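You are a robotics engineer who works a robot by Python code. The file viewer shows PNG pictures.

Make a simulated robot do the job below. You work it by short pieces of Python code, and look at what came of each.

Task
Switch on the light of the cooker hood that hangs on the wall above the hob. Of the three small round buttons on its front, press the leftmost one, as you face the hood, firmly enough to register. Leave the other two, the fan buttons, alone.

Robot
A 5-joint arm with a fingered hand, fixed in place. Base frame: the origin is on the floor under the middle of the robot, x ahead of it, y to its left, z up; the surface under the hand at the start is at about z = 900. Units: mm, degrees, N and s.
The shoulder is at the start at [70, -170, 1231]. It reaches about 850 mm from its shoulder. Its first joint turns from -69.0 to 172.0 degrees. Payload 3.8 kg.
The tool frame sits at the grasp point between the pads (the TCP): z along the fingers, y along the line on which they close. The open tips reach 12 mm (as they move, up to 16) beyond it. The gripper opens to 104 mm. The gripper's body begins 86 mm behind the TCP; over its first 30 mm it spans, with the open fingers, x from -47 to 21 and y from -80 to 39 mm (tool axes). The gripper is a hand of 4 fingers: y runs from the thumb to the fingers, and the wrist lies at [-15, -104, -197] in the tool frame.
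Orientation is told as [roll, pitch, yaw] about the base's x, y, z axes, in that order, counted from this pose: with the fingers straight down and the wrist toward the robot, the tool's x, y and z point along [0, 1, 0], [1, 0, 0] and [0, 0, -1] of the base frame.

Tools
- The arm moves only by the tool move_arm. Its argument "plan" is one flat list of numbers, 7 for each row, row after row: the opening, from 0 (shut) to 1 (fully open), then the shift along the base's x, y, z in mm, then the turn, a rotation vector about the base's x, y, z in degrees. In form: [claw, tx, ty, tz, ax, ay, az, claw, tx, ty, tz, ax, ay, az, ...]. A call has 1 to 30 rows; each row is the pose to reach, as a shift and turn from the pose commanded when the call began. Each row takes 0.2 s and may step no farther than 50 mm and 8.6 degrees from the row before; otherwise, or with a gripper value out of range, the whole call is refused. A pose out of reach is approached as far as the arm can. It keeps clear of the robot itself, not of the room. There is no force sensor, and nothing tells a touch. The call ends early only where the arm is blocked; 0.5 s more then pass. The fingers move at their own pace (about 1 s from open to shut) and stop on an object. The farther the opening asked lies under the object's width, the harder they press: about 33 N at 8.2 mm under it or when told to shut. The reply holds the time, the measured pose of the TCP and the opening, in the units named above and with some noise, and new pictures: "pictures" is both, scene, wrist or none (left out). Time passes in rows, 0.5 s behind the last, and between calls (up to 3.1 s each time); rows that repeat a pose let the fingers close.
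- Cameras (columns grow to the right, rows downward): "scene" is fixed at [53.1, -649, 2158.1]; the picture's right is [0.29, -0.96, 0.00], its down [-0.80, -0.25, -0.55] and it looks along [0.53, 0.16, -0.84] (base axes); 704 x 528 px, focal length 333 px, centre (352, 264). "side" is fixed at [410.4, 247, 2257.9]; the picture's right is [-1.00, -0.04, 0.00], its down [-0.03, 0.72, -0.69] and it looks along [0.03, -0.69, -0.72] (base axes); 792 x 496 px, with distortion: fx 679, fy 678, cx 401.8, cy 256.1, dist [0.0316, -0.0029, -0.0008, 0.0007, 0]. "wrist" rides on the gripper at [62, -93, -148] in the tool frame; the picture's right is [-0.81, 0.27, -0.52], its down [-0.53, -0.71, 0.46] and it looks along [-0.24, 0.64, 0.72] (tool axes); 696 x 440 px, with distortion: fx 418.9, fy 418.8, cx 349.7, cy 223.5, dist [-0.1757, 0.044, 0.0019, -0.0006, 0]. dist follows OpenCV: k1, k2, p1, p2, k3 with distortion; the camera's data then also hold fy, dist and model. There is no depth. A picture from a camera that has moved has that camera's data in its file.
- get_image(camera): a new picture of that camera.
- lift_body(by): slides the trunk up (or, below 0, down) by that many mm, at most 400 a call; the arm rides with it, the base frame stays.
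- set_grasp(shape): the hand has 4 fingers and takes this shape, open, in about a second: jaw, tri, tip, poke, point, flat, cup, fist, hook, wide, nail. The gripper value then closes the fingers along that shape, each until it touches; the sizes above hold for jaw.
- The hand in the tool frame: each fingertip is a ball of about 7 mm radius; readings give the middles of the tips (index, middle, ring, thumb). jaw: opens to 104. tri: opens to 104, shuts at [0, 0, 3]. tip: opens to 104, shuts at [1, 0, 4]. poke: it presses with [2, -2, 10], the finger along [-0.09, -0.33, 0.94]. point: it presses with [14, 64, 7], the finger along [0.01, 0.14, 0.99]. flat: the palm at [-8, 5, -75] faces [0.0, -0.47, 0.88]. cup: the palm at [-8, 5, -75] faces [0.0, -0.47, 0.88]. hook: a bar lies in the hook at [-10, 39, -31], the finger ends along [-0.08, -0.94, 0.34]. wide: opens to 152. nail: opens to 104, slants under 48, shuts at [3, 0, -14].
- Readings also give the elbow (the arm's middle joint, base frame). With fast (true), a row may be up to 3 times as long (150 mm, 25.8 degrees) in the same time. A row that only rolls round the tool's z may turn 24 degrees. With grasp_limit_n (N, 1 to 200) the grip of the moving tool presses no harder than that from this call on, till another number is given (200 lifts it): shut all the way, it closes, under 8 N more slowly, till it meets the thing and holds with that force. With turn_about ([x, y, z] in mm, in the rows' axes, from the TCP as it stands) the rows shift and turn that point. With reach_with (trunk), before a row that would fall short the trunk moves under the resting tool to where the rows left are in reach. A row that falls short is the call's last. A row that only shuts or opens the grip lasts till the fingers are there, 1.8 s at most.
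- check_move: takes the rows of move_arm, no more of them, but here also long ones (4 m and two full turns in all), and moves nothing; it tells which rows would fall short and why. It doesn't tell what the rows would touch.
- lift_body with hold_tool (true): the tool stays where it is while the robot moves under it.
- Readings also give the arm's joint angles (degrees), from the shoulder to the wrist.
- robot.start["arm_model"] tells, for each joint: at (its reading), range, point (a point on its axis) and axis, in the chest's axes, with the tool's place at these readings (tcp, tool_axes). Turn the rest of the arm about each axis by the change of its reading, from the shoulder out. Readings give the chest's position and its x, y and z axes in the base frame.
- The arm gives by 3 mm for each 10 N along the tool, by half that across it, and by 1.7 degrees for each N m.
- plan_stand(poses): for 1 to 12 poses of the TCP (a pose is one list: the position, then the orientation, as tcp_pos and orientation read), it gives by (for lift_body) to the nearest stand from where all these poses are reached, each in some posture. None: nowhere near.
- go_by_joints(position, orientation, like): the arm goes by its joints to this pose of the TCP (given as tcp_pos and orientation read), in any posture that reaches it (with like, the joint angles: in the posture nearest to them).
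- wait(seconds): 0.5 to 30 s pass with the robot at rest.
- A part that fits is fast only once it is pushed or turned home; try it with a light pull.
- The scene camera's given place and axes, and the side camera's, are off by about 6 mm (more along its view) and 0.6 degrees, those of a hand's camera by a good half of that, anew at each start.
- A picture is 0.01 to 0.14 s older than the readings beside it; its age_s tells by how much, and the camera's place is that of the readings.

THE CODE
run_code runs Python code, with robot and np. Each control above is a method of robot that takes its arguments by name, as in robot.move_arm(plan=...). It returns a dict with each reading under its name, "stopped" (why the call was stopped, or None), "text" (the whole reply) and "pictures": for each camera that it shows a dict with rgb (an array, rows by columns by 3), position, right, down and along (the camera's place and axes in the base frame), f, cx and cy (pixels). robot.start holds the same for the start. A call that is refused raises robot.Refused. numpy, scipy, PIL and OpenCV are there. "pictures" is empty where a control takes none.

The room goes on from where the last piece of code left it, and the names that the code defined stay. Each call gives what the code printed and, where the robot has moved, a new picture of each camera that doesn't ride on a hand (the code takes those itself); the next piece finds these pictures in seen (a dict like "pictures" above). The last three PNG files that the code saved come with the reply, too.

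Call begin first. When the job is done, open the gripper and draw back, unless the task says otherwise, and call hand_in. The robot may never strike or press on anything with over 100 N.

Request:
begin()

```text
The code runs in /workdir/runs/start0.
time: 0.0
tcp_pos: [607.1, -344.9, 1443.0]
orientation: [-0.1, -0.1, -0.1]
grip_width: 103.6
shape: jaw
fingertips: [[6.0, 58.8, 4.0], [-11.0, 59.2, 3.1], [-27.9, 59.2, 0.8], [-0.8, -58.8, 2.6]]
joint angles: [127.0, 17.7, 0.0, 13.6, 0.0, -103.6, -17.7]
elbow: [308.6, -270.8, 1449.4]
trunk travel left (down, up): [-683.0, 257.0]
chest position: [-0.5, 0.4, 1230.6]
chest axes: [[1.0, 0.0, -0.0001], [0.0, 1.0, 0.0002], [0.0001, -0.0002, 1.0]]
at 0 s; pictures: scene, side
```

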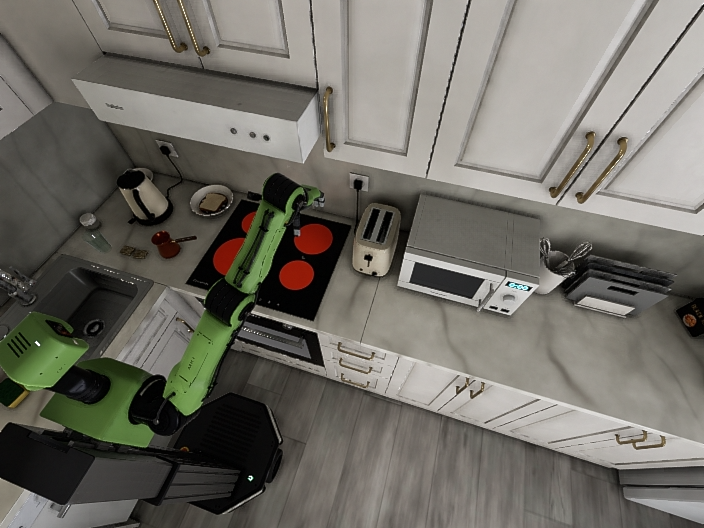

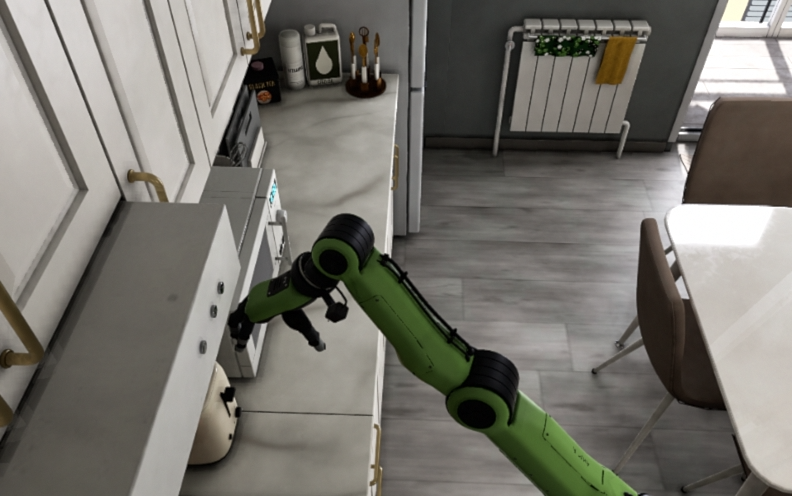

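```python
from PIL import Image
import json
s=robot.start
for k,v in s.items():
    if k!='pictures': print(k,v)
for c,p in s['pictures'].items():
    print(c,{k:v for k,v in p.items() if k!='rgb'})
w=robot.get_image(camera='wrist')
print(w['text'])
print({k:v for k,v in w['pictures']['wrist'].items() if k!='rgb'})
Image.fromarray(w['pictures']['wrist']['rgb']).save('w.png')
Image.fromarray(s['pictures']['scene']['rgb']).crop((200,100,330,180)).resize((1040,640),Image.BICUBIC).save('a.png')
Image.fromarray(s['pictures']['side']['rgb']).crop((170,250,290,370)).resize((840,840),Image.BICUBIC).save('b.png')
```

```text
stopped None
text time: 0.0
tcp_pos: [607.1, -344.9, 1443.0]
orientation: [-0.1, -0.1, -0.1]
grip_width: 103.6
shape: jaw
fingertips: [[6.0, 58.8, 4.0], [-11.0, 59.2, 3.1], [-27.9, 59.2, 0.8], [-0.8, -58.8, 2.6]]
joint angles: [127.0, 17.7, 0.0, 13.6, 0.0, -103.6, -17.7]
elbow: [308.6, -270.8, 1449.4]
trunk travel left (down, up): [-683.0, 257.0]
chest position: [-0.5, 0.4, 1230.6]
chest axes: [[1.0, 0.0, -0.0001], [0.0, 1.0, 0.0002], [0.0001, -0.0002, 1.0]]
time 0.0
tcp_pos [607.1, -344.9, 1443.0]
orientation [-0.1, -0.1, -0.1]
grip_width 103.6
shape jaw
fingertips [[6.0, 58.8, 4.0], [-11.0, 59.2, 3.1], [-27.9, 59.2, 0.8], [-0.8, -58.8, 2.6]]
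joint angles [127.0, 17.7, 0.0, 13.6, 0.0, -103.6, -17.7]
elbow [308.6, -270.8, 1449.4]
trunk travel left (down, up) [-683.0, 257.0]
chest position [-0.5, 0.4, 1230.6]
chest axes [[1.0, 0.0, -0.0001], [0.0, 1.0, 0.0002], [0.0001, -0.0002, 1.0]]
arm_model {'at': [126.95, 17.71, 0.0, 13.65, 0.0, -103.6, -17.71], 'range': [[-66.0, 170.0], [-23.0, 147.0], [0.0, 0.0], [2.0, 144.0], [0.0, 0.0], [-115.0, 115.0], [-172.0, 172.0]], 'point': [[69.9, -100.2, 0.1], [69.9, -169.3, 0.1], [147.4, -200.3, 58.4], [310.5, -272.6, 218.3], [387.4, -301.5, 266.8], [502.6, -358.5, 410.5], [535.7, -358.5, 366.6]], 'axis': [[0.0, -1.0, 0.0002], [0.6012, -0.0002, -0.7991], [0.0, 0.0, 0.0], [-0.2431, -0.9526, -0.1827], [0.0, 0.0, 0.0], [-0.2431, -0.9526, -0.1827], [0.6019, -0.0004, -0.7986]], 'slides': [False, False, False, False, False, False, False], 'tcp': [607.1, -343.6, 213.2], 'tool_axes': [[0.0002, 1.0, -0.0003], [1.0, -0.0002, 0.0001], [0.0001, -0.0003, -1.0]]}
scene {'position': array([  53.1, -649. , 2158.1]), 'right': array([ 0.2948, -0.9556,  0.    ]), 'down': array([-0.7984, -0.2463, -0.5495]), 'along': array([ 0.5251,  0.162 , -0.8355]), 'f': 332.9, 'cx': 352.0, 'cy': 264.0, 'age_s': 0.053}
wrist {'position': array([ 513.2, -283. , 1591.6]), 'right': array([ 0.2749, -0.8108,  0.5168]), 'down': array([-0.7125, -0.5326, -0.4568]), 'along': array([ 0.6455, -0.2425, -0.7241]), 'f': 418.9, 'cx': 349.7, 'cy': 223.5, 'fy': 418.8, 'dist': array([-0.1757,  0.044 ,  0.0019, -0.0006,  0.    ]), 'model': 'radial', 'age_s': 0.025}
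side {'position': array([ 410.4,  247. , 2257.9]), 'right': array([-0.9991, -0.0421,  0.    ]), 'down': array([-0.0304,  0.7224, -0.6908]), 'along': array([ 0.0291, -0.6902, -0.7231]), 'f': 679.0, 'cx': 401.8, 'cy': 256.1, 'fy': 678.0, 'dist': array([ 0.0316, -0.0029, -0.0008,  0.0007,  0.    ]), 'model': 'radial', 'age_s': 0.044}
taken
{'position': array([ 513.2, -283. , 1591.6]), 'right': array([ 0.2749, -0.8108,  0.5168]), 'down': array([-0.7125, -0.5326, -0.4568]), 'along': array([ 0.6455, -0.2425, -0.7241]), 'f': 418.9, 'cx': 349.7, 'cy': 223.5, 'fy': 418.8, 'dist': array([-0.1757,  0.044 ,  0.0019, -0.0006,  0.    ]), 'model': 'radial', 'age_s': 0.025}
at 0 s; pictures: w.png, a.png, b.png
```

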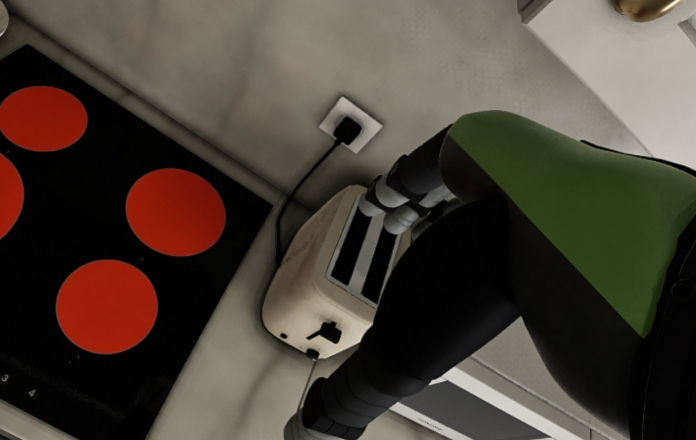

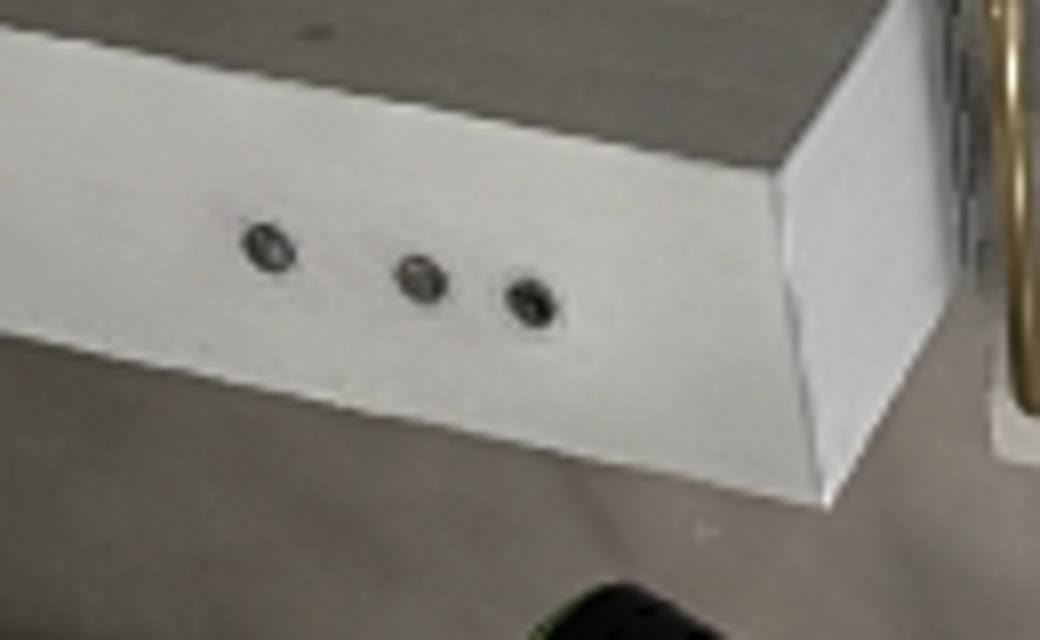

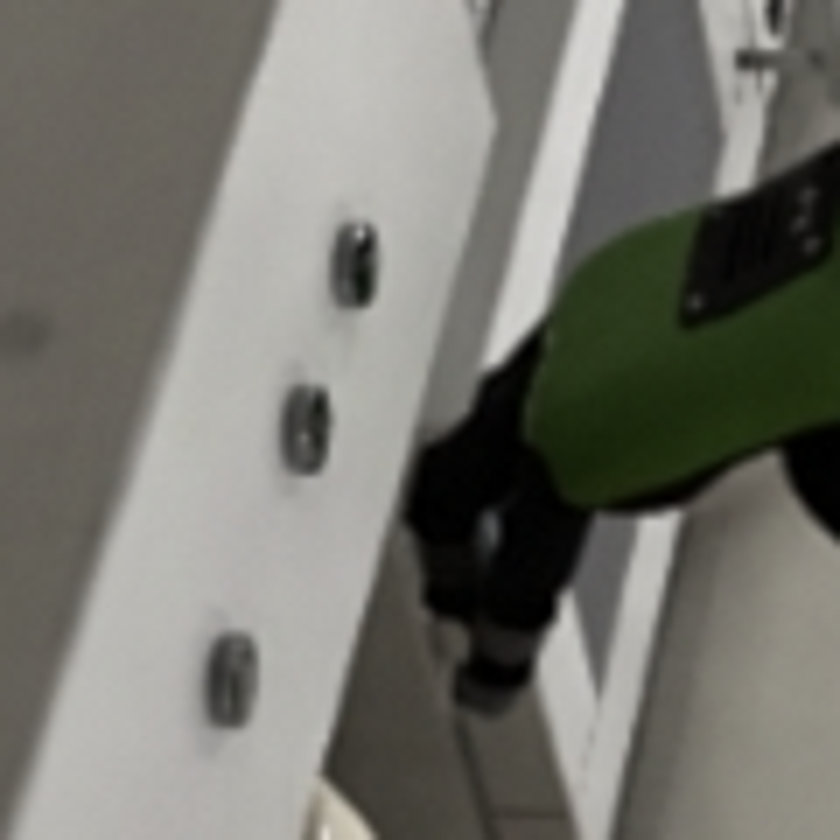

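```python
import cv2
def ray(p,u,v):
    K=np.array([[p['f'],0,p['cx']],[0,p.get('fy',p['f']),p['cy']],[0,0,1.]])
    d=np.array(p.get('dist',np.zeros(5)),float)
    x,y=cv2.undistortPoints(np.array([[[u,v]]],float),K,d)[0,0]
    r=x*np.array(p['right'])+y*np.array(p['down'])+np.array(p['along'])
    return np.array(p['position'],float),r/np.linalg.norm(r)
def proj(p,X):
    K=np.array([[p['f'],0,p['cx']],[0,p.get('fy',p['f']),p['cy']],[0,0,1.]])
    d=np.array(p.get('dist',np.zeros(5)),float)
    R=np.array([p['right'],p['down'],p['along']])
    Xc=(np.atleast_2d(X)-p['position'])@R.T
    return cv2.projectPoints(Xc.astype(float),np.zeros(3),np.zeros(3),K,d)[0][:,0]
def tri(rays):
    A=np.zeros((3,3));b=np.zeros(3)
    for o,r in rays:
        M=np.eye(3)-np.outer(r,r);A+=M;b+=M@o
    X=np.linalg.solve(A,b)
    return X,[np.linalg.norm(np.cross(X-o,r)) for o,r in rays]
sc=s['pictures']['scene'];sd=s['pictures']['side']
for a,b in [((233.5,131),(203.1,347.1)),((252.6,134.9),(213.7,311.3)),((266.4,137.9),(220.7,287.9)),((297,121.5),(224,204)),((303.2,163.5),(241,267.5))]:
    print(tri([ray(sc,*a),ray(sd,*b)]))
```

```text
(array([ 639.18814127, -172.53499121, 1669.3656539 ]), [np.float64(0.26786928388715275), np.float64(0.26786928388762343)])
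(array([ 639.84799838, -222.08100959, 1668.55185682]), [np.float64(0.3974377617002917), np.float64(0.39743776170021533)])
(array([ 640.23797215, -257.36036927, 1667.64792473]), [np.float64(0.38095185046975916), np.float64(0.38095185046940755)])
(array([ 644.9680518 , -340.64958335, 1722.71432351]), [np.float64(0.9808542120124938), np.float64(0.98085421201255)])
(array([ 643.74544372, -341.37791235, 1610.90397535]), [np.float64(0.08191332025128367), np.float64(0.08191332025083672)])
at 0 s; pictures: none, as the robot has not moved
```

```python
from scipy.spatial.transform import Rotation as Rot
from scipy.optimize import least_squares
am=s['arm_model']
R0=np.array([[0,1,0],[1,0,0],[0,0,-1.]]).T
def ori2R(o): return Rot.from_euler('xyz',o,degrees=True).as_matrix()@R0
def R2ori(R): return Rot.from_matrix(R@R0.T).as_euler('xyz',degrees=True)
act=[0,1,3,5,6]
def fk(q,chest=np.array([-0.5,0.4,1230.6])):
    R=np.eye(3);t=np.zeros(3);pts=[]
    for i in act:
        a=np.array(am['axis'][i]);a/=np.linalg.norm(a);p=np.array(am['point'][i])
        pts.append(R@p+t+chest)
        Ri=Rot.from_rotvec(a*np.radians(q[i]-am['at'][i])).as_matrix()
        t=R@(p-Ri@p)+t;R=R@Ri
    return R@np.array(am['tcp'])+t+chest,R@np.array(am['tool_axes']).T,pts
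def full(x):
    q=np.zeros(7);q[act]=x;return q
lo=np.array(am['range'])[act,0];hi=np.array(am['range'])[act,1]
def ik_tip(tip_t,dir_t,P,D,x0,chest=np.array([-0.5,0.4,1230.6])):
    def f(x):
        p,R,_=fk(full(x),chest)
        return np.r_[p+R@tip_t-P,200*(R@dir_t-D)]
    r=least_squares(f,x0,bounds=(lo,hi))
    return r.x,np.linalg.norm(r.fun)
np.set_printoptions(precision=1,suppress=True)
B=np.array([639.2,-172.5,1669.4])
rng=np.random.default_rng(0)
for name,tip,d in [('point',[14,64,7],[0.01,0.14,0.99]),('poke',[2,-2,10],[-0.09,-0.33,0.94])]:
  tip=np.array(tip,float);d=np.array(d)/np.linalg.norm(d)
  for dz in (0,200):
    for back in (0,100):
        sols=[]
        for k in range(20):
            x,e=ik_tip(tip,d,B-[back,0,0],np.array([1,0,0.]),rng.uniform(lo,hi),np.array([-0.5,0.4,1230.6+dz]))
            if e<1 and not any(np.abs(x-y).max()<1 for y in sols): sols.append(x)
        for x in sols:
            p,R,pts=fk(full(x),np.array([-0.5,0.4,1230.6+dz]))
            print(name,dz,back,x,p,R2ori(R),'elbow',pts[2],'wrist',pts[3])
```

```text
point 0 0 [ 87.3   3.3  97.9 -66.5   5.6] [ 623.2 -181.2 1606.1] [ 30.4 -80.6 -30.6] elbow [ 409.4 -188.4 1244.5] wrist [ 413.  -187.8 1529.5]
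point 0 100 [ 90.    3.8 115.5 -86.8   6.7] [ 523.2 -179.9 1605.9] [ 35.9 -80.  -36. ] elbow [ 408.2 -191.4 1260.6] wrist [ 313.  -185.1 1529.2]
point 200 0 [ 52.9   5.7 121.8 -55.9   8.2] [ 623.2 -182.3 1606.2] [ 24.8 -81.1 -25.1] elbow [ 356.8 -202.5 1250.6] wrist [ 413.  -190.2 1529.8]
point 200 100 [ 52.3   7.6 142.2 -75.9  11.2] [ 523.2 -180.6 1606. ] [ 32.9 -80.4 -33.1] elbow [ 354.  -213.6 1248.6] wrist [ 313.  -186.5 1529.3]
poke 0 0 [ 84.1   3.   87.6 -25.3   9.8] [ 629.3 -175.3 1667.7] [ 165.3  -69.6 -161. ] elbow [ 409.7 -187.  1225.6] wrist [ 479.7 -189.1 1501.9]
poke 0 100 [ 82.9   4.  109.  -45.5  10.9] [ 529.3 -175.2 1667.7] [ 164.2  -69.4 -159.9] elbow [ 409.2 -192.4 1218.4] wrist [ 379.7 -187.9 1501.8]
poke 200 0 [ 52.1   5.4 107.8 -13.4  11.3] [ 629.3 -175.3 1667.8] [ 171.4  -70.2 -166.7] elbow [ 354.5 -201.1 1246.7] wrist [ 479.7 -195.5 1502.7]
poke 200 100 [ 46.8  10.  130.2 -30.4  14.9] [ 529.3 -175.4 1667.9] [ 175.9  -70.5 -170.9] elbow [ 333.5 -227.7 1223.5] wrist [ 379.7 -200.  1503.3]
at 0 s; pictures: none, as the robot has not moved
```

```python
def Q(r): return np.array(r['joint angles'])[act]
def chest(r): return np.array(r['chest position'])
cur=s
hand_box=np.array([[x,y,z] for x in(-47,27) for y in(-68,74) for z in(-129,11)],float)
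def joint_rows(qs,step=4):
    xs=[]
    for a,b in zip(qs[:-1],qs[1:]):
        n=int(np.ceil(np.abs(np.array(b)-a).max()/step))
        for k in range(1,n+1): xs.append(np.array(a)+(np.array(b)-a)*k/n)
    return xs
def rows_from(xs,x0,g=1):
    p0,Ra,_=fk(full(x0));rows=[]
    for x in xs:
        p,R,_=fk(full(x))
        rows.append([g,*(p-p0),*Rot.from_matrix(R@Ra.T).as_rotvec(degrees=True)])
    return np.array(rows)
q0=Q(s);q1=np.array([90,14,85,-103,-10.]);q2=np.array([85,5,122,-62,11.])
xs=joint_rows([q0,q1,q2])
for x in xs:
    p,R,pts=fk(full(x));hb=hand_box@R.T+p
    print(x,p,'maxx',round(hb[:,0].max()),'maxz',round(hb[:,2].max()),'wrist',pts[3],'elbow',pts[2],'cam',p+R@[62,-93,-148])
rows=rows_from(xs,q0)
print(len(rows))
print(robot.check_move(plan=rows.flatten().tolist())['text'])
```

```text
[ 124.9   17.5   17.6 -103.6  -17.3] [ 613.9 -344.4 1445.9] maxx 689 maxz 1578 wrist [ 503.2 -354.9 1640.1] elbow [ 317.8 -271.  1440.6] cam [ 517.4 -278.8 1590. ]
[ 122.9   17.3   21.5 -103.5  -16.8] [ 620.9 -345.4 1447.5] maxx 696 maxz 1582 wrist [ 504.1 -351.4 1638.3] elbow [ 325.5 -269.8 1431.7] cam [ 520.9 -276.3 1587.7]
[ 120.8   17.1   25.5 -103.5  -16.4] [ 627.2 -345.9 1448.9] maxx 703 maxz 1586 wrist [ 504.4 -347.5 1636. ] elbow [ 332.8 -268.7 1422.6] cam [ 523.9 -273.4 1584.9]
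[ 118.8   16.9   29.5 -103.5  -16. ] [ 632.9 -345.9 1450.1] maxx 709 maxz 1590 wrist [ 504.3 -343.4 1633.2] elbow [ 339.9 -267.5 1413.2] cam [ 526.3 -270.2 1581.6]
[ 116.7   16.7   33.4 -103.4  -15.6] [ 638.  -345.5 1451. ] maxx 715 maxz 1593 wrist [ 503.8 -338.9 1629.9] elbow [ 346.5 -266.3 1403.5] cam [ 528.2 -266.7 1578. ]
[ 114.7   16.5   37.4 -103.4  -15.1] [ 642.5 -344.6 1451.6] maxx 719 maxz 1596 wrist [ 502.8 -334.1 1626. ] elbow [ 352.9 -265.2 1393.6] cam [ 529.6 -263.  1574. ]
[ 112.6   16.3   41.4 -103.4  -14.7] [ 646.4 -343.3 1452. ] maxx 723 maxz 1598 wrist [ 501.2 -329.  1621.6] elbow [ 358.9 -264.  1383.5] cam [ 530.4 -258.9 1569.5]
[ 110.6   16.1   45.3 -103.3  -14.3] [ 649.6 -341.6 1452. ] maxx 727 maxz 1600 wrist [ 499.2 -323.7 1616.7] elbow [ 364.5 -262.8 1373.1] cam [ 530.7 -254.6 1564.6]
[ 108.5   15.8   49.3 -103.3  -13.8] [ 652.3 -339.4 1451.8] maxx 729 maxz 1601 wrist [ 496.7 -318.3 1611.3] elbow [ 369.7 -261.7 1362.6] cam [ 530.4 -250.  1559.3]
[ 106.4   15.6   53.3 -103.3  -13.4] [ 654.2 -336.9 1451.3] maxx 731 maxz 1602 wrist [ 493.7 -312.6 1605.4] elbow [ 374.5 -260.5 1351.8] cam [ 529.5 -245.3 1553.6]
[ 104.4   15.4   57.2 -103.2  -13. ] [ 655.5 -333.9 1450.5] maxx 732 maxz 1602 wrist [ 490.2 -306.8 1598.9] elbow [ 379.  -259.3 1340.8] cam [ 528.1 -240.3 1547.5]
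[ 102.3   15.2   61.2 -103.2  -12.6] [ 656.2 -330.6 1449.4] maxx 732 maxz 1602 wrist [ 486.2 -300.8 1592. ] elbow [ 383.1 -258.2 1329.7] cam [ 526.1 -235.2 1541. ]
[ 100.3   15.    65.2 -103.2  -12.1] [ 656.1 -326.9 1448.1] maxx 732 maxz 1601 wrist [ 481.7 -294.8 1584.5] elbow [ 386.7 -257.  1318.5] cam [ 523.5 -229.9 1534.1]
[  98.2   14.8   69.1 -103.1  -11.7] [ 655.4 -322.8 1446.4] maxx 731 maxz 1600 wrist [ 476.7 -288.7 1576.6] elbow [ 390.  -255.8 1307.1] cam [ 520.3 -224.5 1526.8]
[  96.2   14.6   73.1 -103.1  -11.3] [ 654.1 -318.5 1444.4] maxx 728 maxz 1598 wrist [ 471.2 -282.5 1568.2] elbow [ 392.8 -254.6 1295.6] cam [ 516.5 -219.1 1519.1]
[  94.1   14.4   77.1 -103.1  -10.9] [ 652.  -313.8 1442.1] maxx 726 maxz 1596 wrist [ 465.1 -276.4 1559.3] elbow [ 395.3 -253.4 1283.9] cam [ 512.1 -213.5 1511.1]
[  92.1   14.2   81.  -103.   -10.4] [ 649.2 -308.9 1439.5] maxx 722 maxz 1594 wrist [ 458.5 -270.3 1550. ] elbow [ 397.3 -252.3 1272.2] cam [ 507.1 -207.9 1502.7]
[  90.   14.   85. -103.  -10.] [ 645.8 -303.7 1436.6] maxx 718 maxz 1591 wrist [ 451.4 -264.2 1540.2] elbow [ 398.8 -251.1 1260.5] cam [ 501.6 -202.2 1494. ]
[ 89.5  13.2  88.4 -99.3  -8.1] [ 644.7 -293.1 1460.3] maxx 713 maxz 1611 wrist [ 439.1 -254.9 1540. ] elbow [ 400.2 -246.4 1257.8] cam [ 494.1 -192.6 1500.2]
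[ 89.1  12.4  91.7 -95.5  -6.2] [ 640.6 -281.9 1484.4] maxx 703 maxz 1630 wrist [ 426.5 -246.1 1539. ] elbow [ 401.5 -241.7 1255.2] cam [ 485.2 -183.  1506.4]
[ 88.6  11.5  95.1 -91.8  -4.3] [ 633.2 -270.1 1508.4] maxx 690 maxz 1646 wrist [ 413.7 -237.7 1537.3] elbow [ 402.7 -236.9 1252.5] cam [ 474.9 -173.6 1512.3]
[ 88.2  10.7  98.5 -88.1  -2.4] [ 622.6 -258.1 1532.2] maxx 672 maxz 1661 wrist [ 400.6 -229.8 1534.8] elbow [ 403.8 -232.2 1249.8] cam [ 463.2 -164.3 1517.9]
[ 87.7   9.9 101.8 -84.4  -0.5] [ 608.7 -245.9 1555.2] maxx 651 maxz 1672 wrist [ 387.4 -222.3 1531.6] elbow [ 404.8 -227.4 1247.2] cam [ 450.1 -155.4 1522.8]
[ 87.3   9.1 105.2 -80.6   1.5] [ 591.5 -233.6 1577.2] maxx 625 maxz 1683 wrist [ 374.1 -215.3 1527.6] elbow [ 405.7 -222.6 1244.5] cam [ 435.5 -146.7 1527. ]
[ 86.8   8.3 108.5 -76.9   3.4] [ 571.1 -221.6 1597.7] maxx 596 maxz 1691 wrist [ 360.6 -208.8 1522.9] elbow [ 406.5 -217.8 1241.7] cam [ 419.6 -138.5 1530.3]
[ 86.4   7.5 111.9 -73.2   5.3] [ 547.7 -209.8 1616.5] maxx 563 maxz 1696 wrist [ 347.2 -202.8 1517.4] elbow [ 407.3 -213.  1239. ] cam [ 402.5 -130.7 1532.5]
[ 85.9   6.6 115.3 -69.5   7.2] [ 521.4 -198.6 1633.2] maxx 539 maxz 1710 wrist [ 333.7 -197.3 1511.3] elbow [ 407.9 -208.2 1236.3] cam [ 384.2 -123.5 1533.4]
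[ 85.5   5.8 118.6 -65.7   9.1] [ 492.4 -188.  1647.5] maxx 518 maxz 1724 wrist [ 320.4 -192.2 1504.4] elbow [ 408.5 -203.4 1233.6] cam [ 365.  -116.8 1533. ]
[ 85.   5. 122. -62.  11.] [ 460.9 -178.2 1659. ] maxx 496 maxz 1735 wrist [ 307.1 -187.6 1496.8] elbow [ 408.9 -198.6 1230.8] cam [ 344.9 -110.8 1531. ]
29
every row is in reach
fingertips at the last pose, as now bent (base frame): [[446.0, -180.0, 1715.0], [448.0, -197.0, 1714.0], [445.0, -214.0, 1711.0], [482.0, -172.0, 1604.0]]
at 0 s; pictures: scene, side
```

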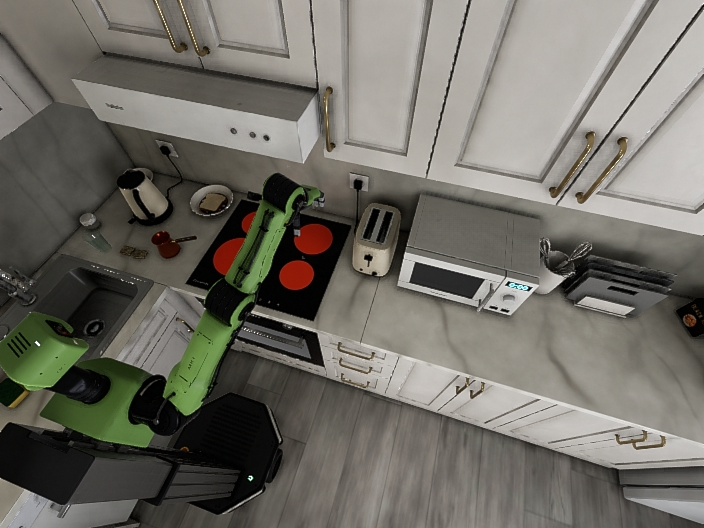

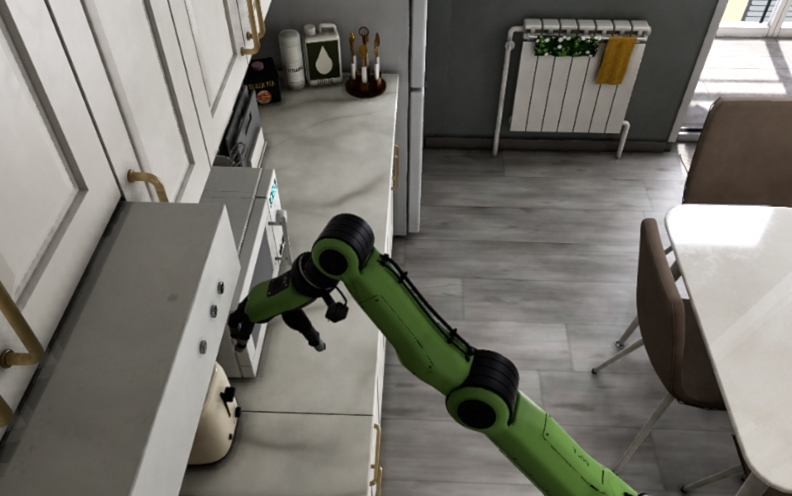

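```python
qa=np.array([127,18,42,-112,-17.]);qb=np.array([96,14,112,-110,-5.]);q2=np.array([85,5,122,-62,11.])
xs=joint_rows([q0,qa,qb,q2])
for x in xs:
    p,R,pts=fk(full(x));hb=hand_box@R.T+p
    print(x,p,'maxx',round(hb[:,0].max()),'maxz',round(hb[:,2].max()),'wrist',pts[3],'elbow',pts[2],'cam',p+R@[62,-93,-148])
```

```text
[ 127.    17.7   17.1 -104.6  -17.6] [ 601.9 -345.4 1460.6] maxx 677 maxz 1593 wrist [ 489.2 -357.5 1653.5] elbow [ 309.8 -272.4 1449.1] cam [ 503.5 -281.1 1604. ]
[ 127.    17.8   20.7 -105.7  -17.5] [ 596.5 -347.5 1476.8] maxx 672 maxz 1612 wrist [ 475.7 -356.7 1664.9] elbow [ 309.7 -272.6 1449. ] cam [ 492.8 -280.9 1615.4]
[ 127.    17.8   24.2 -106.8  -17.4] [ 590.2 -349.2 1492.4] maxx 666 maxz 1631 wrist [ 461.6 -355.5 1675.5] elbow [ 309.7 -272.8 1449. ] cam [ 481.5 -280.4 1626. ]
[ 127.    17.9   27.8 -107.8  -17.4] [ 583.  -350.7 1507.6] maxx 659 maxz 1649 wrist [ 446.9 -354.1 1685.2] elbow [ 309.6 -273.  1449. ] cam [ 469.6 -279.6 1635.9]
[ 127.    17.9   31.4 -108.8  -17.3] [ 575.1 -351.8 1522.2] maxx 651 maxz 1666 wrist [ 431.7 -352.3 1694. ] elbow [ 309.6 -273.2 1448.9] cam [ 457.1 -278.5 1645. ]
[ 127.    17.9   34.9 -109.9  -17.2] [ 566.5 -352.7 1536.2] maxx 642 maxz 1682 wrist [ 416.  -350.2 1701.8] elbow [ 309.5 -273.4 1448.9] cam [ 444.2 -277.  1653.3]
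[ 127.    18.    38.4 -111.   -17.1] [ 557.1 -353.2 1549.5] maxx 633 maxz 1697 wrist [ 400.  -347.7 1708.7] elbow [ 309.4 -273.6 1448.8] cam [ 430.8 -275.4 1660.8]
[ 127.   18.   42. -112.  -17.] [ 547.1 -353.5 1562.2] maxx 623 maxz 1711 wrist [ 383.5 -345.  1714.6] elbow [ 309.4 -273.8 1448.8] cam [ 417.  -273.4 1667.3]
[ 125.3   17.8   45.9 -111.9  -16.3] [ 549.5 -351.8 1565.2] maxx 625 maxz 1715 wrist [ 380.4 -339.3 1711.2] elbow [ 316.2 -272.6 1441.7] cam [ 416.8 -268.7 1664.6]
[ 123.6   17.6   49.8 -111.8  -15.7] [ 551.3 -349.8 1567.8] maxx 626 maxz 1719 wrist [ 377.1 -333.3 1707.2] elbow [ 322.7 -271.3 1434.4] cam [ 416.2 -263.7 1661.3]
[ 121.8   17.3   53.7 -111.7  -15. ] [ 552.6 -347.3 1570.1] maxx 627 maxz 1722 wrist [ 373.4 -327.2 1702.6] elbow [ 329.1 -270.1 1426.9] cam [ 415.3 -258.5 1657.6]
[ 120.1   17.1   57.6 -111.6  -14.3] [ 553.4 -344.5 1572.1] maxx 627 maxz 1724 wrist [ 369.5 -320.9 1697.3] elbow [ 335.2 -268.8 1419.2] cam [ 414.  -253.2 1653.3]
[ 118.4   16.9   61.4 -111.4  -13.7] [ 553.7 -341.3 1573.6] maxx 627 maxz 1726 wrist [ 365.4 -314.5 1691.4] elbow [ 341.1 -267.6 1411.3] cam [ 412.2 -247.7 1648.6]
[ 116.7   16.7   65.3 -111.3  -13. ] [ 553.5 -337.7 1574.7] maxx 626 maxz 1727 wrist [ 361.  -307.9 1684.8] elbow [ 346.7 -266.3 1403.3] cam [ 410.1 -242.  1643.3]
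[ 114.9   16.4   69.2 -111.2  -12.3] [ 552.7 -333.8 1575.5] maxx 624 maxz 1727 wrist [ 356.3 -301.3 1677.7] elbow [ 352.1 -265.  1395. ] cam [ 407.7 -236.2 1637.5]
[ 113.2   16.2   73.1 -111.1  -11.7] [ 551.4 -329.5 1575.7] maxx 622 maxz 1727 wrist [ 351.4 -294.7 1669.8] elbow [ 357.3 -263.8 1386.6] cam [ 404.8 -230.3 1631.2]
[ 111.5   16.    77.  -111.   -11. ] [ 549.5 -324.9 1575.6] maxx 618 maxz 1726 wrist [ 346.2 -288.  1661.4] elbow [ 362.2 -262.5 1378. ] cam [ 401.6 -224.3 1624.4]
[ 109.8   15.8   80.9 -110.9  -10.3] [ 547.2 -320.1 1575. ] maxx 615 maxz 1724 wrist [ 340.8 -281.4 1652.3] elbow [ 366.8 -261.3 1369.3] cam [ 397.9 -218.3 1617. ]
[ 108.1   15.6   84.8 -110.8   -9.7] [ 544.3 -315.  1574. ] maxx 610 maxz 1721 wrist [ 335.1 -274.8 1642.7] elbow [ 371.2 -260.  1360.4] cam [ 393.9 -212.2 1609.2]
[ 106.3   15.3   88.7 -110.7   -9. ] [ 540.8 -309.7 1572.4] maxx 605 maxz 1718 wrist [ 329.3 -268.3 1632.4] elbow [ 375.3 -258.7 1351.3] cam [ 389.6 -206.2 1600.8]
[ 104.6   15.1   92.6 -110.6   -8.3] [ 536.8 -304.1 1570.5] maxx 599 maxz 1714 wrist [ 323.1 -261.8 1621.6] elbow [ 379.1 -257.4 1342.2] cam [ 384.8 -200.1 1592. ]
[ 102.9   14.9   96.4 -110.4   -7.7] [ 532.3 -298.4 1568. ] maxx 593 maxz 1709 wrist [ 316.8 -255.5 1610.2] elbow [ 382.6 -256.2 1332.9] cam [ 379.7 -194.1 1582.6]
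[ 101.2   14.7  100.3 -110.3   -7. ] [ 527.3 -292.5 1565.1] maxx 586 maxz 1704 wrist [ 310.2 -249.4 1598.2] elbow [ 385.9 -254.9 1323.5] cam [ 374.2 -188.1 1572.8]
[  99.4   14.4  104.2 -110.2   -6.3] [ 521.7 -286.5 1561.6] maxx 578 maxz 1698 wrist [ 303.5 -243.4 1585.7] elbow [ 388.8 -253.6 1314. ] cam [ 368.3 -182.2 1562.5]
[  97.7   14.2  108.1 -110.1   -5.7] [ 515.6 -280.3 1557.7] maxx 570 maxz 1691 wrist [ 296.5 -237.6 1572.7] elbow [ 391.5 -252.4 1304.4] cam [ 362.1 -176.4 1551.7]
[  96.   14.  112. -110.   -5.] [ 509.  -274.1 1553.3] maxx 561 maxz 1683 wrist [ 289.3 -232.  1559.1] elbow [ 393.9 -251.1 1294.7] cam [ 355.6 -170.7 1540.5]
[  95.1   13.2  112.8 -106.    -3.7] [ 511.8 -266.6 1564. ] maxx 559 maxz 1688 wrist [ 291.6 -227.8 1554.1] elbow [ 395.9 -246.8 1289.6] cam [ 358.1 -165.5 1540.3]
[  94.2   12.5  113.7 -102.    -2.3] [ 513.3 -258.7 1574.6] maxx 556 maxz 1691 wrist [ 293.7 -223.6 1549.1] elbow [ 397.8 -242.4 1284.5] cam [ 359.9 -160.2 1540.1]
[ 93.2  11.8 114.5 -98.   -1. ] [ 513.5 -250.6 1584.9] maxx 551 maxz 1694 wrist [ 295.7 -219.6 1544. ] elbow [ 399.6 -238.1 1279.2] cam [ 361.2 -154.9 1539.9]
[ 92.3  11.  115.3 -94.    0.3] [ 512.5 -242.4 1595.1] maxx 545 maxz 1697 wrist [ 297.5 -215.7 1538.9] elbow [ 401.2 -233.7 1274. ] cam [ 361.8 -149.6 1539.6]
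[ 91.4  10.2 116.2 -90.    1.7] [ 510.2 -234.  1604.9] maxx 537 maxz 1700 wrist [ 299.2 -211.8 1533.7] elbow [ 402.7 -229.4 1268.7] cam [ 361.7 -144.3 1539.2]
[ 90.5   9.5 117.  -86.    3. ] [ 506.7 -225.6 1614.3] maxx 528 maxz 1701 wrist [ 300.8 -208.1 1528.5] elbow [ 404.  -225.  1263.4] cam [ 361.  -139.1 1538.7]
[ 89.6   8.8 117.8 -82.    4.3] [ 501.9 -217.2 1623.3] maxx 517 maxz 1702 wrist [ 302.2 -204.4 1523.2] elbow [ 405.2 -220.6 1258. ] cam [ 359.8 -134.  1538. ]
[ 88.7   8.  118.7 -78.    5.7] [ 496.  -208.9 1631.7] maxx 512 maxz 1708 wrist [ 303.4 -200.9 1518. ] elbow [ 406.2 -216.2 1252.6] cam [ 357.9 -129.  1537.2]
[ 87.8   7.2 119.5 -74.    7. ] [ 488.9 -200.8 1639.5] maxx 509 maxz 1716 wrist [ 304.6 -197.4 1512.7] elbow [ 407.1 -211.8 1247.2] cam [ 355.4 -124.2 1536. ]
[ 86.8   6.5 120.3 -70.    8.3] [ 480.6 -193.  1646.8] maxx 504 maxz 1724 wrist [ 305.6 -194.  1507.4] elbow [ 407.9 -207.4 1241.8] cam [ 352.4 -119.5 1534.7]
[ 85.9   5.8 121.2 -66.    9.7] [ 471.3 -185.4 1653.3] maxx 500 maxz 1730 wrist [ 306.4 -190.8 1502.1] elbow [ 408.5 -203.  1236.3] cam [ 348.9 -115.1 1533. ]
[ 85.   5. 122. -62.  11.] [ 460.9 -178.2 1659. ] maxx 496 maxz 1735 wrist [ 307.1 -187.6 1496.8] elbow [ 408.9 -198.6 1230.8] cam [ 344.9 -110.8 1531. ]
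at 0 s; pictures: none, as the robot has not moved
```

```python
r=robot.lift_body(by=-70);print(r['text'])
x0=Q(r)
xs=joint_rows([x0,qa,qb],step=4)
rows=rows_from(xs,x0);print(len(rows))
r=robot.move_arm(plan=rows.flatten().tolist(),pictures='wrist');print(r['text'])
Image.fromarray(r['pictures']['wrist']['rgb']).save('w.png')
```

```text
time: 1.4
tcp_pos: [607.6, -343.8, 1374.6]
orientation: [-0.1, 0.0, -0.1]
grip_width: 103.6
shape: jaw
fingertips: [[6.0, 58.8, 4.0], [-11.0, 59.2, 3.1], [-27.9, 59.2, 0.8], [-0.8, -58.8, 2.6]]
joint angles: [126.9, 17.7, 0.0, 13.6, 0.0, -103.6, -17.7]
elbow: [312.3, -275.1, 1379.8]
trunk travel left (down, up): [-613.0, 327.0]
chest position: [0.3, 0.6, 1161.4]
chest axes: [[1.0, 0.0, 0.0001], [0.0, 1.0, -0.0001], [-0.0001, 0.0001, 1.0]]
26
time: 7.2
tcp_pos: [510.3, -276.3, 1483.9]
orientation: [-7.4, -60.7, -8.3]
grip_width: 103.6
shape: jaw
fingertips: [[6.0, 58.8, 4.0], [-11.0, 59.2, 3.1], [-27.9, 59.2, 0.8], [-0.8, -58.8, 2.6]]
joint angles: [96.3, 14.1, 0.0, 111.5, 0.0, -109.6, -5.1]
elbow: [394.5, -251.8, 1222.0]
joints allow a turn about the tool's z of: [0.0, 0.0]
trunk travel left (down, up): [-613.0, 327.0]
chest position: [-0.1, -0.2, 1158.7]
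chest axes: [[1.0, 0.0, -0.0001], [0.0, 1.0, 0.0002], [0.0001, -0.0002, 1.0]]
at 7 s; pictures: scene, side, w.png
```

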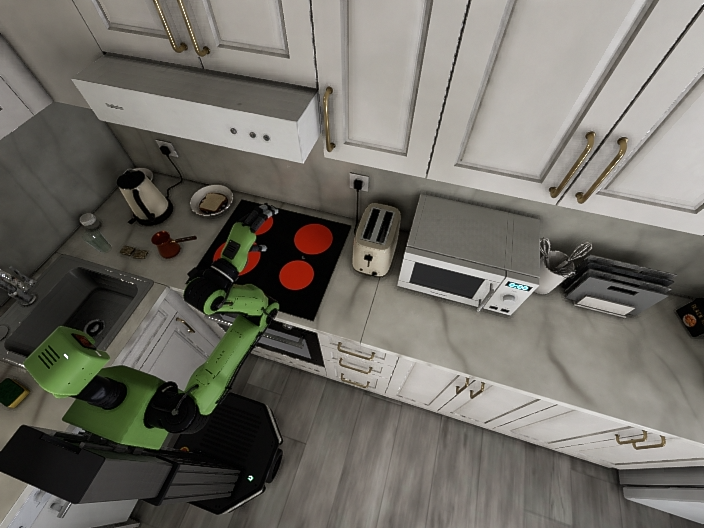

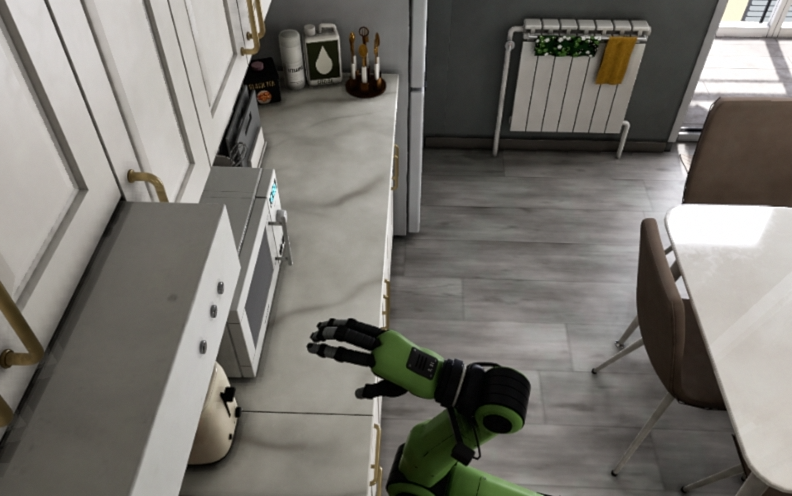

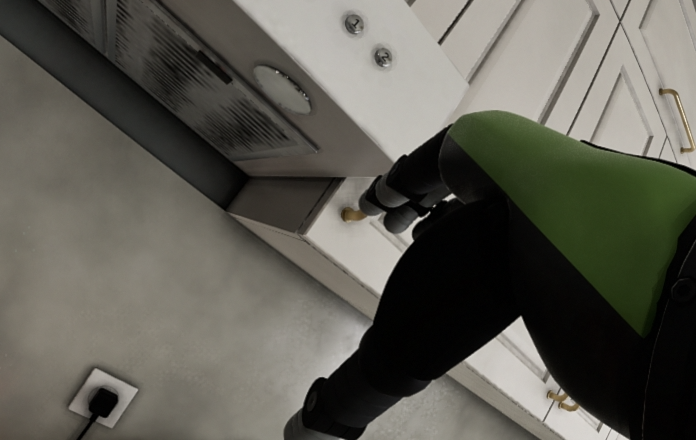

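```python
W=[r['pictures']['wrist']]
def go(qs,step=4,g=1):
    global r
    x0=Q(r)
    xs=joint_rows([x0]+list(qs),step=step)
    rows=rows_from(xs,x0,g)
    r=robot.move_arm(plan=rows.flatten().tolist(),pictures='wrist');print(r['text'])
    W.append(r['pictures']['wrist'])
    Image.fromarray(W[-1]['rgb']).save('w.png')
go([q2])
Image.fromarray(W[-1]['rgb']).save('w0.png')
r=robot.set_grasp(shape='poke');print(r['text'])
r=robot.lift_body(by=70);print(r['text'])
W.append(robot.get_image(camera='wrist')['pictures']['wrist'])
Image.fromarray(W[-1]['rgb']).save('w.png')
```

```text
time: 10.1
tcp_pos: [461.1, -177.9, 1586.5]
orientation: [162.3, -70.6, -159.1]
grip_width: 103.8
shape: jaw
fingertips: [[6.0, 58.8, 4.0], [-11.0, 59.2, 3.1], [-27.9, 59.2, 0.8], [-0.8, -58.8, 2.6]]
joint angles: [85.1, 4.8, 0.0, 122.0, 0.0, -62.1, 10.9]
elbow: [410.2, -197.3, 1159.6]
joints allow a turn about the tool's z of: [0.0, 0.0]
trunk travel left (down, up): [-613.0, 327.0]
chest position: [-0.2, -0.1, 1158.7]
chest axes: [[1.0, 0.0, 0.0], [0.0, 1.0, 0.0001], [0.0, -0.0001, 1.0]]
time: 11.7
tcp_pos: [461.5, -178.1, 1586.1]
orientation: [162.3, -70.7, -159.1]
grip_width: 0.0
shape: poke
fingertips: [[2.5, 7.1, 5.5], [-9.1, -2.9, -41.9], [-25.6, -7.0, -50.1], [10.4, -0.3, -39.2]]
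joint angles: [85.0, 4.8, 0.0, 122.0, 0.0, -62.1, 10.8]
elbow: [410.2, -197.3, 1159.6]
trunk travel left (down, up): [-613.0, 327.0]
chest position: [-0.1, -0.2, 1158.7]
chest axes: [[1.0, 0.0, -0.0001], [0.0, 1.0, 0.0002], [0.0001, -0.0002, 1.0]]
time: 13.1
tcp_pos: [461.1, -178.2, 1655.6]
orientation: [162.2, -70.7, -159.0]
grip_width: 0.0
shape: poke
fingertips: [[2.1, 1.8, 2.6], [-9.1, -4.0, -46.7], [-25.1, -7.1, -54.6], [6.0, -4.3, -41.0]]
joint angles: [84.6, 4.9, 0.0, 122.5, 0.0, -62.2, 10.9]
elbow: [408.5, -198.2, 1229.5]
trunk travel left (down, up): [-683.0, 257.0]
chest position: [-0.2, -0.8, 1231.5]
chest axes: [[1.0, 0.0, -0.0002], [0.0, 1.0, 0.0004], [0.0002, -0.0004, 1.0]]
at 13 s; pictures: scene, side, w0.png, w.png
```

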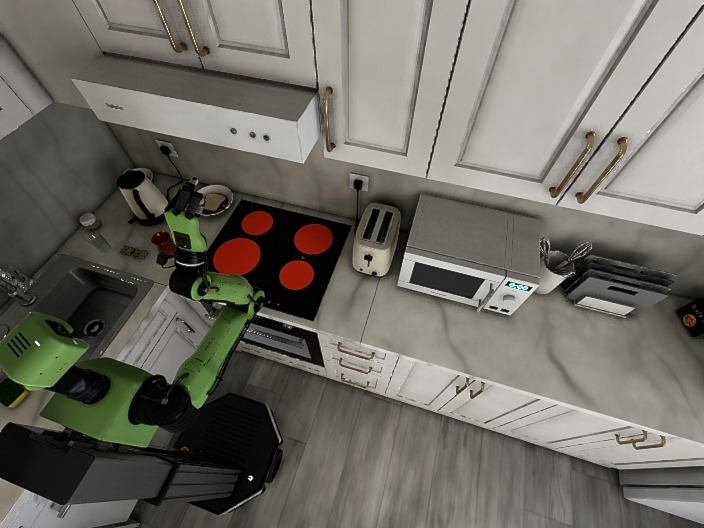

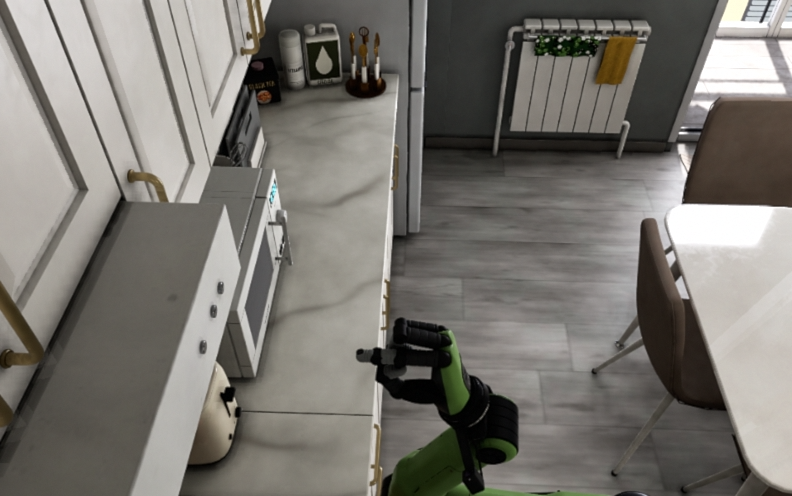

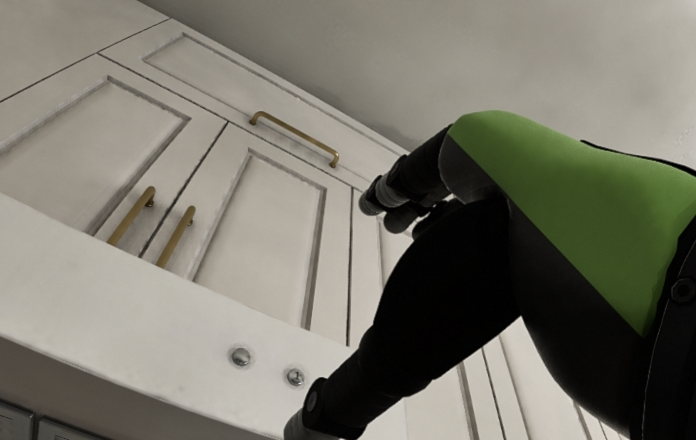

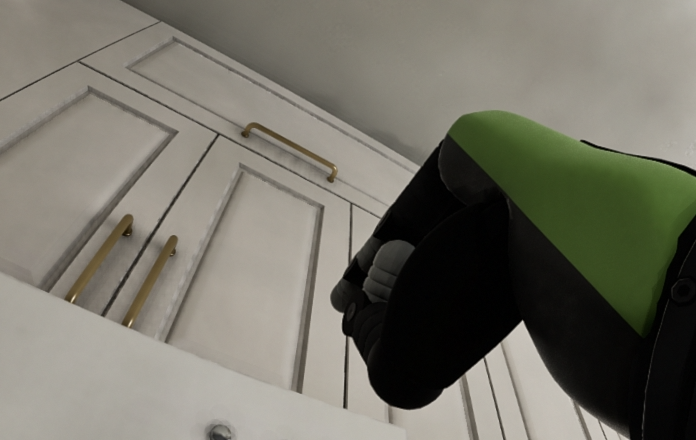

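```python
B2=np.array([639.8,-222.1,1668.6]);B3=np.array([640.2,-257.4,1667.6])
for p in W: print(proj(p,np.array([B,B2,B3])))
print(tri([ray(W[1],240,356),ray(W[2],221,433)]))
print(tri([ray(W[1],294,377),ray(W[0],354,23)]))
tipc=np.array(r['fingertips'][0]);R=ori2R(r['orientation']);T=np.array(r['tcp_pos'])+R@tipc
print(T,proj(seen['side'],T),proj(seen['scene'],T),proj(W[2],T))
tip=np.array([2,-2,10.]);d=np.array([-0.09,-0.33,0.94]);d/=np.linalg.norm(d)
def goto_tip(P,n=6,g=1,hold=0,D=np.array([1,0,0.])):
    global r
    x0=Q(r);ch=chest(r)
    p0,Ra,_=fk(full(x0),ch)
    Pm=np.array(r['tcp_pos'])+ori2R(r['orientation'])@tip
    off=(p0+Ra@tip)-Pm
    xs=[];x=x0
    for k in range(1,n+1):
        x,e=ik_tip(tip,d,Pm+(np.array(P)-Pm)*k/n+off,D,x,ch);xs.append(x)
    xs+= [xs[-1]]*hold
    rows=rows_from(xs,x0,g)
    r=robot.move_arm(plan=rows.flatten().tolist(),pictures='wrist');print(r['text'])
    W.append(r['pictures']['wrist'])
    Image.fromarray(W[-1]['rgb']).save('w.png')
    R=ori2R(r['orientation'])
    print('press point',np.array(r['tcp_pos'])+R@tip,'ball',np.array(r['tcp_pos'])+R@np.array(r['fingertips'][0]),'dir',(R@d*100))
goto_tip(B-[70,0,0],n=6,hold=1)
print(proj(W[-1],np.array([B,B2,B3])))
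```

```text
[[300.3 -32.4]
 [344.8  17.5]
 [373.6  51.4]]
[[231.8 352.4]
 [285.  373.3]
 [320.7 387.1]]
[[212.4 430.4]
 [275.2 451.1]
 [316.8 464.2]]
(array([ 642.6, -180.3, 1671.2]), [np.float64(0.49078653563952535), np.float64(0.4907865356394066)])
(array([ 634.9, -229.2, 1666.3]), [np.float64(1.4052338444889414), np.float64(1.4052338444891805)])
[ 462.9 -176.2 1658.3] [[369.5 355.7]] [[196.7 184.7]] [[342.2 298.9]]
time: 15.0
tcp_pos: [560.3, -175.2, 1669.6]
orientation: [164.7, -69.5, -160.2]
grip_width: 0.0
shape: poke
fingertips: [[2.1, 1.8, 2.6], [-9.1, -4.0, -46.7], [-25.1, -7.1, -54.6], [6.0, -4.3, -41.0]]
joint angles: [82.9, 3.5, 0.0, 102.9, 0.0, -39.2, 10.5]
elbow: [411.5, -189.0, 1218.4]
joints allow a turn about the tool's z of: [0.0, 0.0]
trunk travel left (down, up): [-683.0, 257.0]
chest position: [-0.4, -0.4, 1231.5]
chest axes: [[1.0, 0.0, 0.0], [0.0, 1.0, 0.0], [0.0, 0.0, 1.0]]
press point [ 570.2 -172.4 1671.3] ball [ 562.  -173.2 1672.4] dir [100.    0.4   0. ]
[[268.6 388.5]
 [347.5 416. ]
 [397.8 432.7]]
at 15 s; pictures: scene, side, w.png
```

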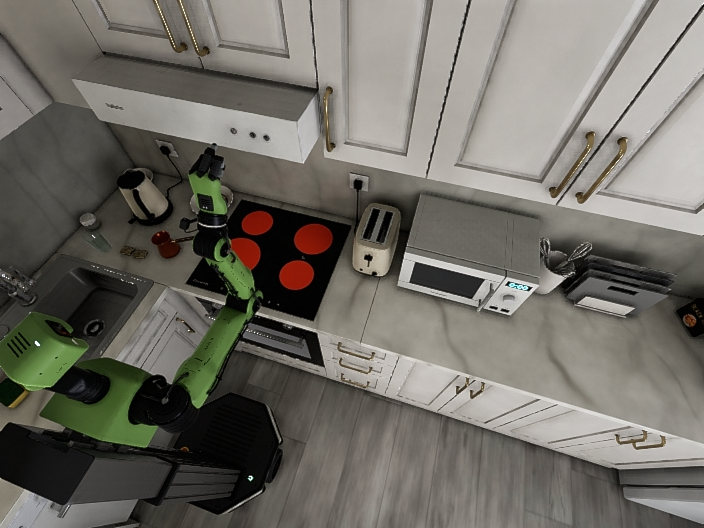

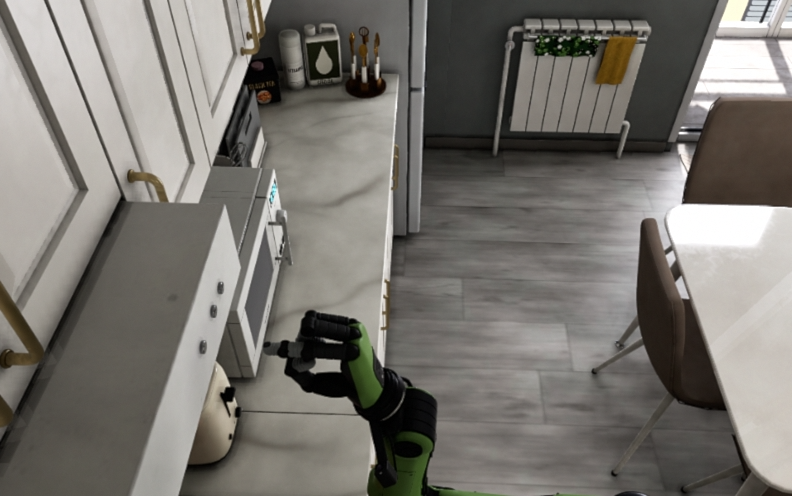

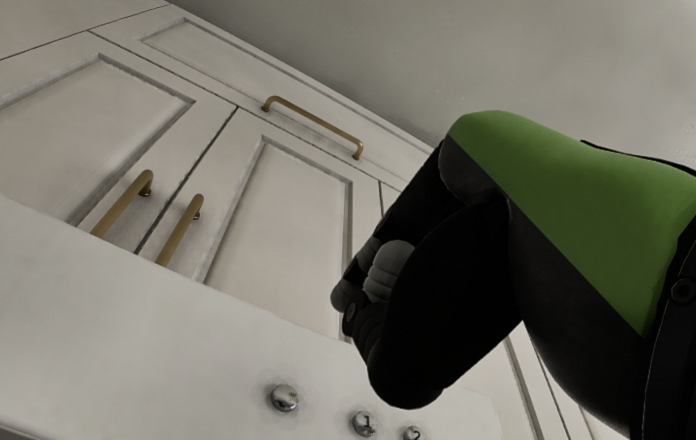

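```python
def crop(p,c,h=30,z=10,marks=()):
    u,v=int(c[0]),int(c[1])
    im=Image.fromarray(p['rgb']).crop((u-h,v-h,u+h,v+h)).resize((2*h*z,2*h*z),Image.BICUBIC)
    a=np.array(im)
    for m in marks:
        cv2.drawMarker(a,(int((m[0]+.5-(u-h))*z),int((m[1]+.5-(v-h))*z)),(255,0,0),cv2.MARKER_CROSS,14,1)
    return a
R=ori2R(r['orientation']);T=np.array(r['tcp_pos'])+R@np.array(r['fingertips'][0])
Image.fromarray(np.hstack([crop(W[1],(240,356),20,10),crop(W[2],(221,433),20,10),crop(W[3],(285,398),20,10)])).save('a.png')
ims=[crop(p,proj(p,T)[0],25,10,[proj(p,T)[0],proj(p,T+[7,0,0])[0]]) for p in (seen['side'],seen['scene'],W[3])]
Image.fromarray(np.hstack(ims)).save('b.png')
print([proj(p,T) for p in (seen['side'],seen['scene'],W[3])])
print(tri([ray(W[1],240,356),ray(W[2],221,433),ray(W[3],285,398)]))
print(tri([ray(W[1],294,377),ray(W[0],354,23),ray(W[3],365,423)]))
```

```text
[array([[275.2, 347.2]]), array([[216.8, 150.1]]), array([[339.4, 297.3]])]
(array([ 636.4, -179.8, 1666.7]), [np.float64(0.4167811028385453), np.float64(2.005672304894639), np.float64(2.387895029006011)])
(array([ 629.7, -227.6, 1662. ]), [np.float64(1.0836909578508906), np.float64(1.9871186071245253), np.float64(1.106209194875635)])
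at 15 s; pictures: a.png, b.png
```

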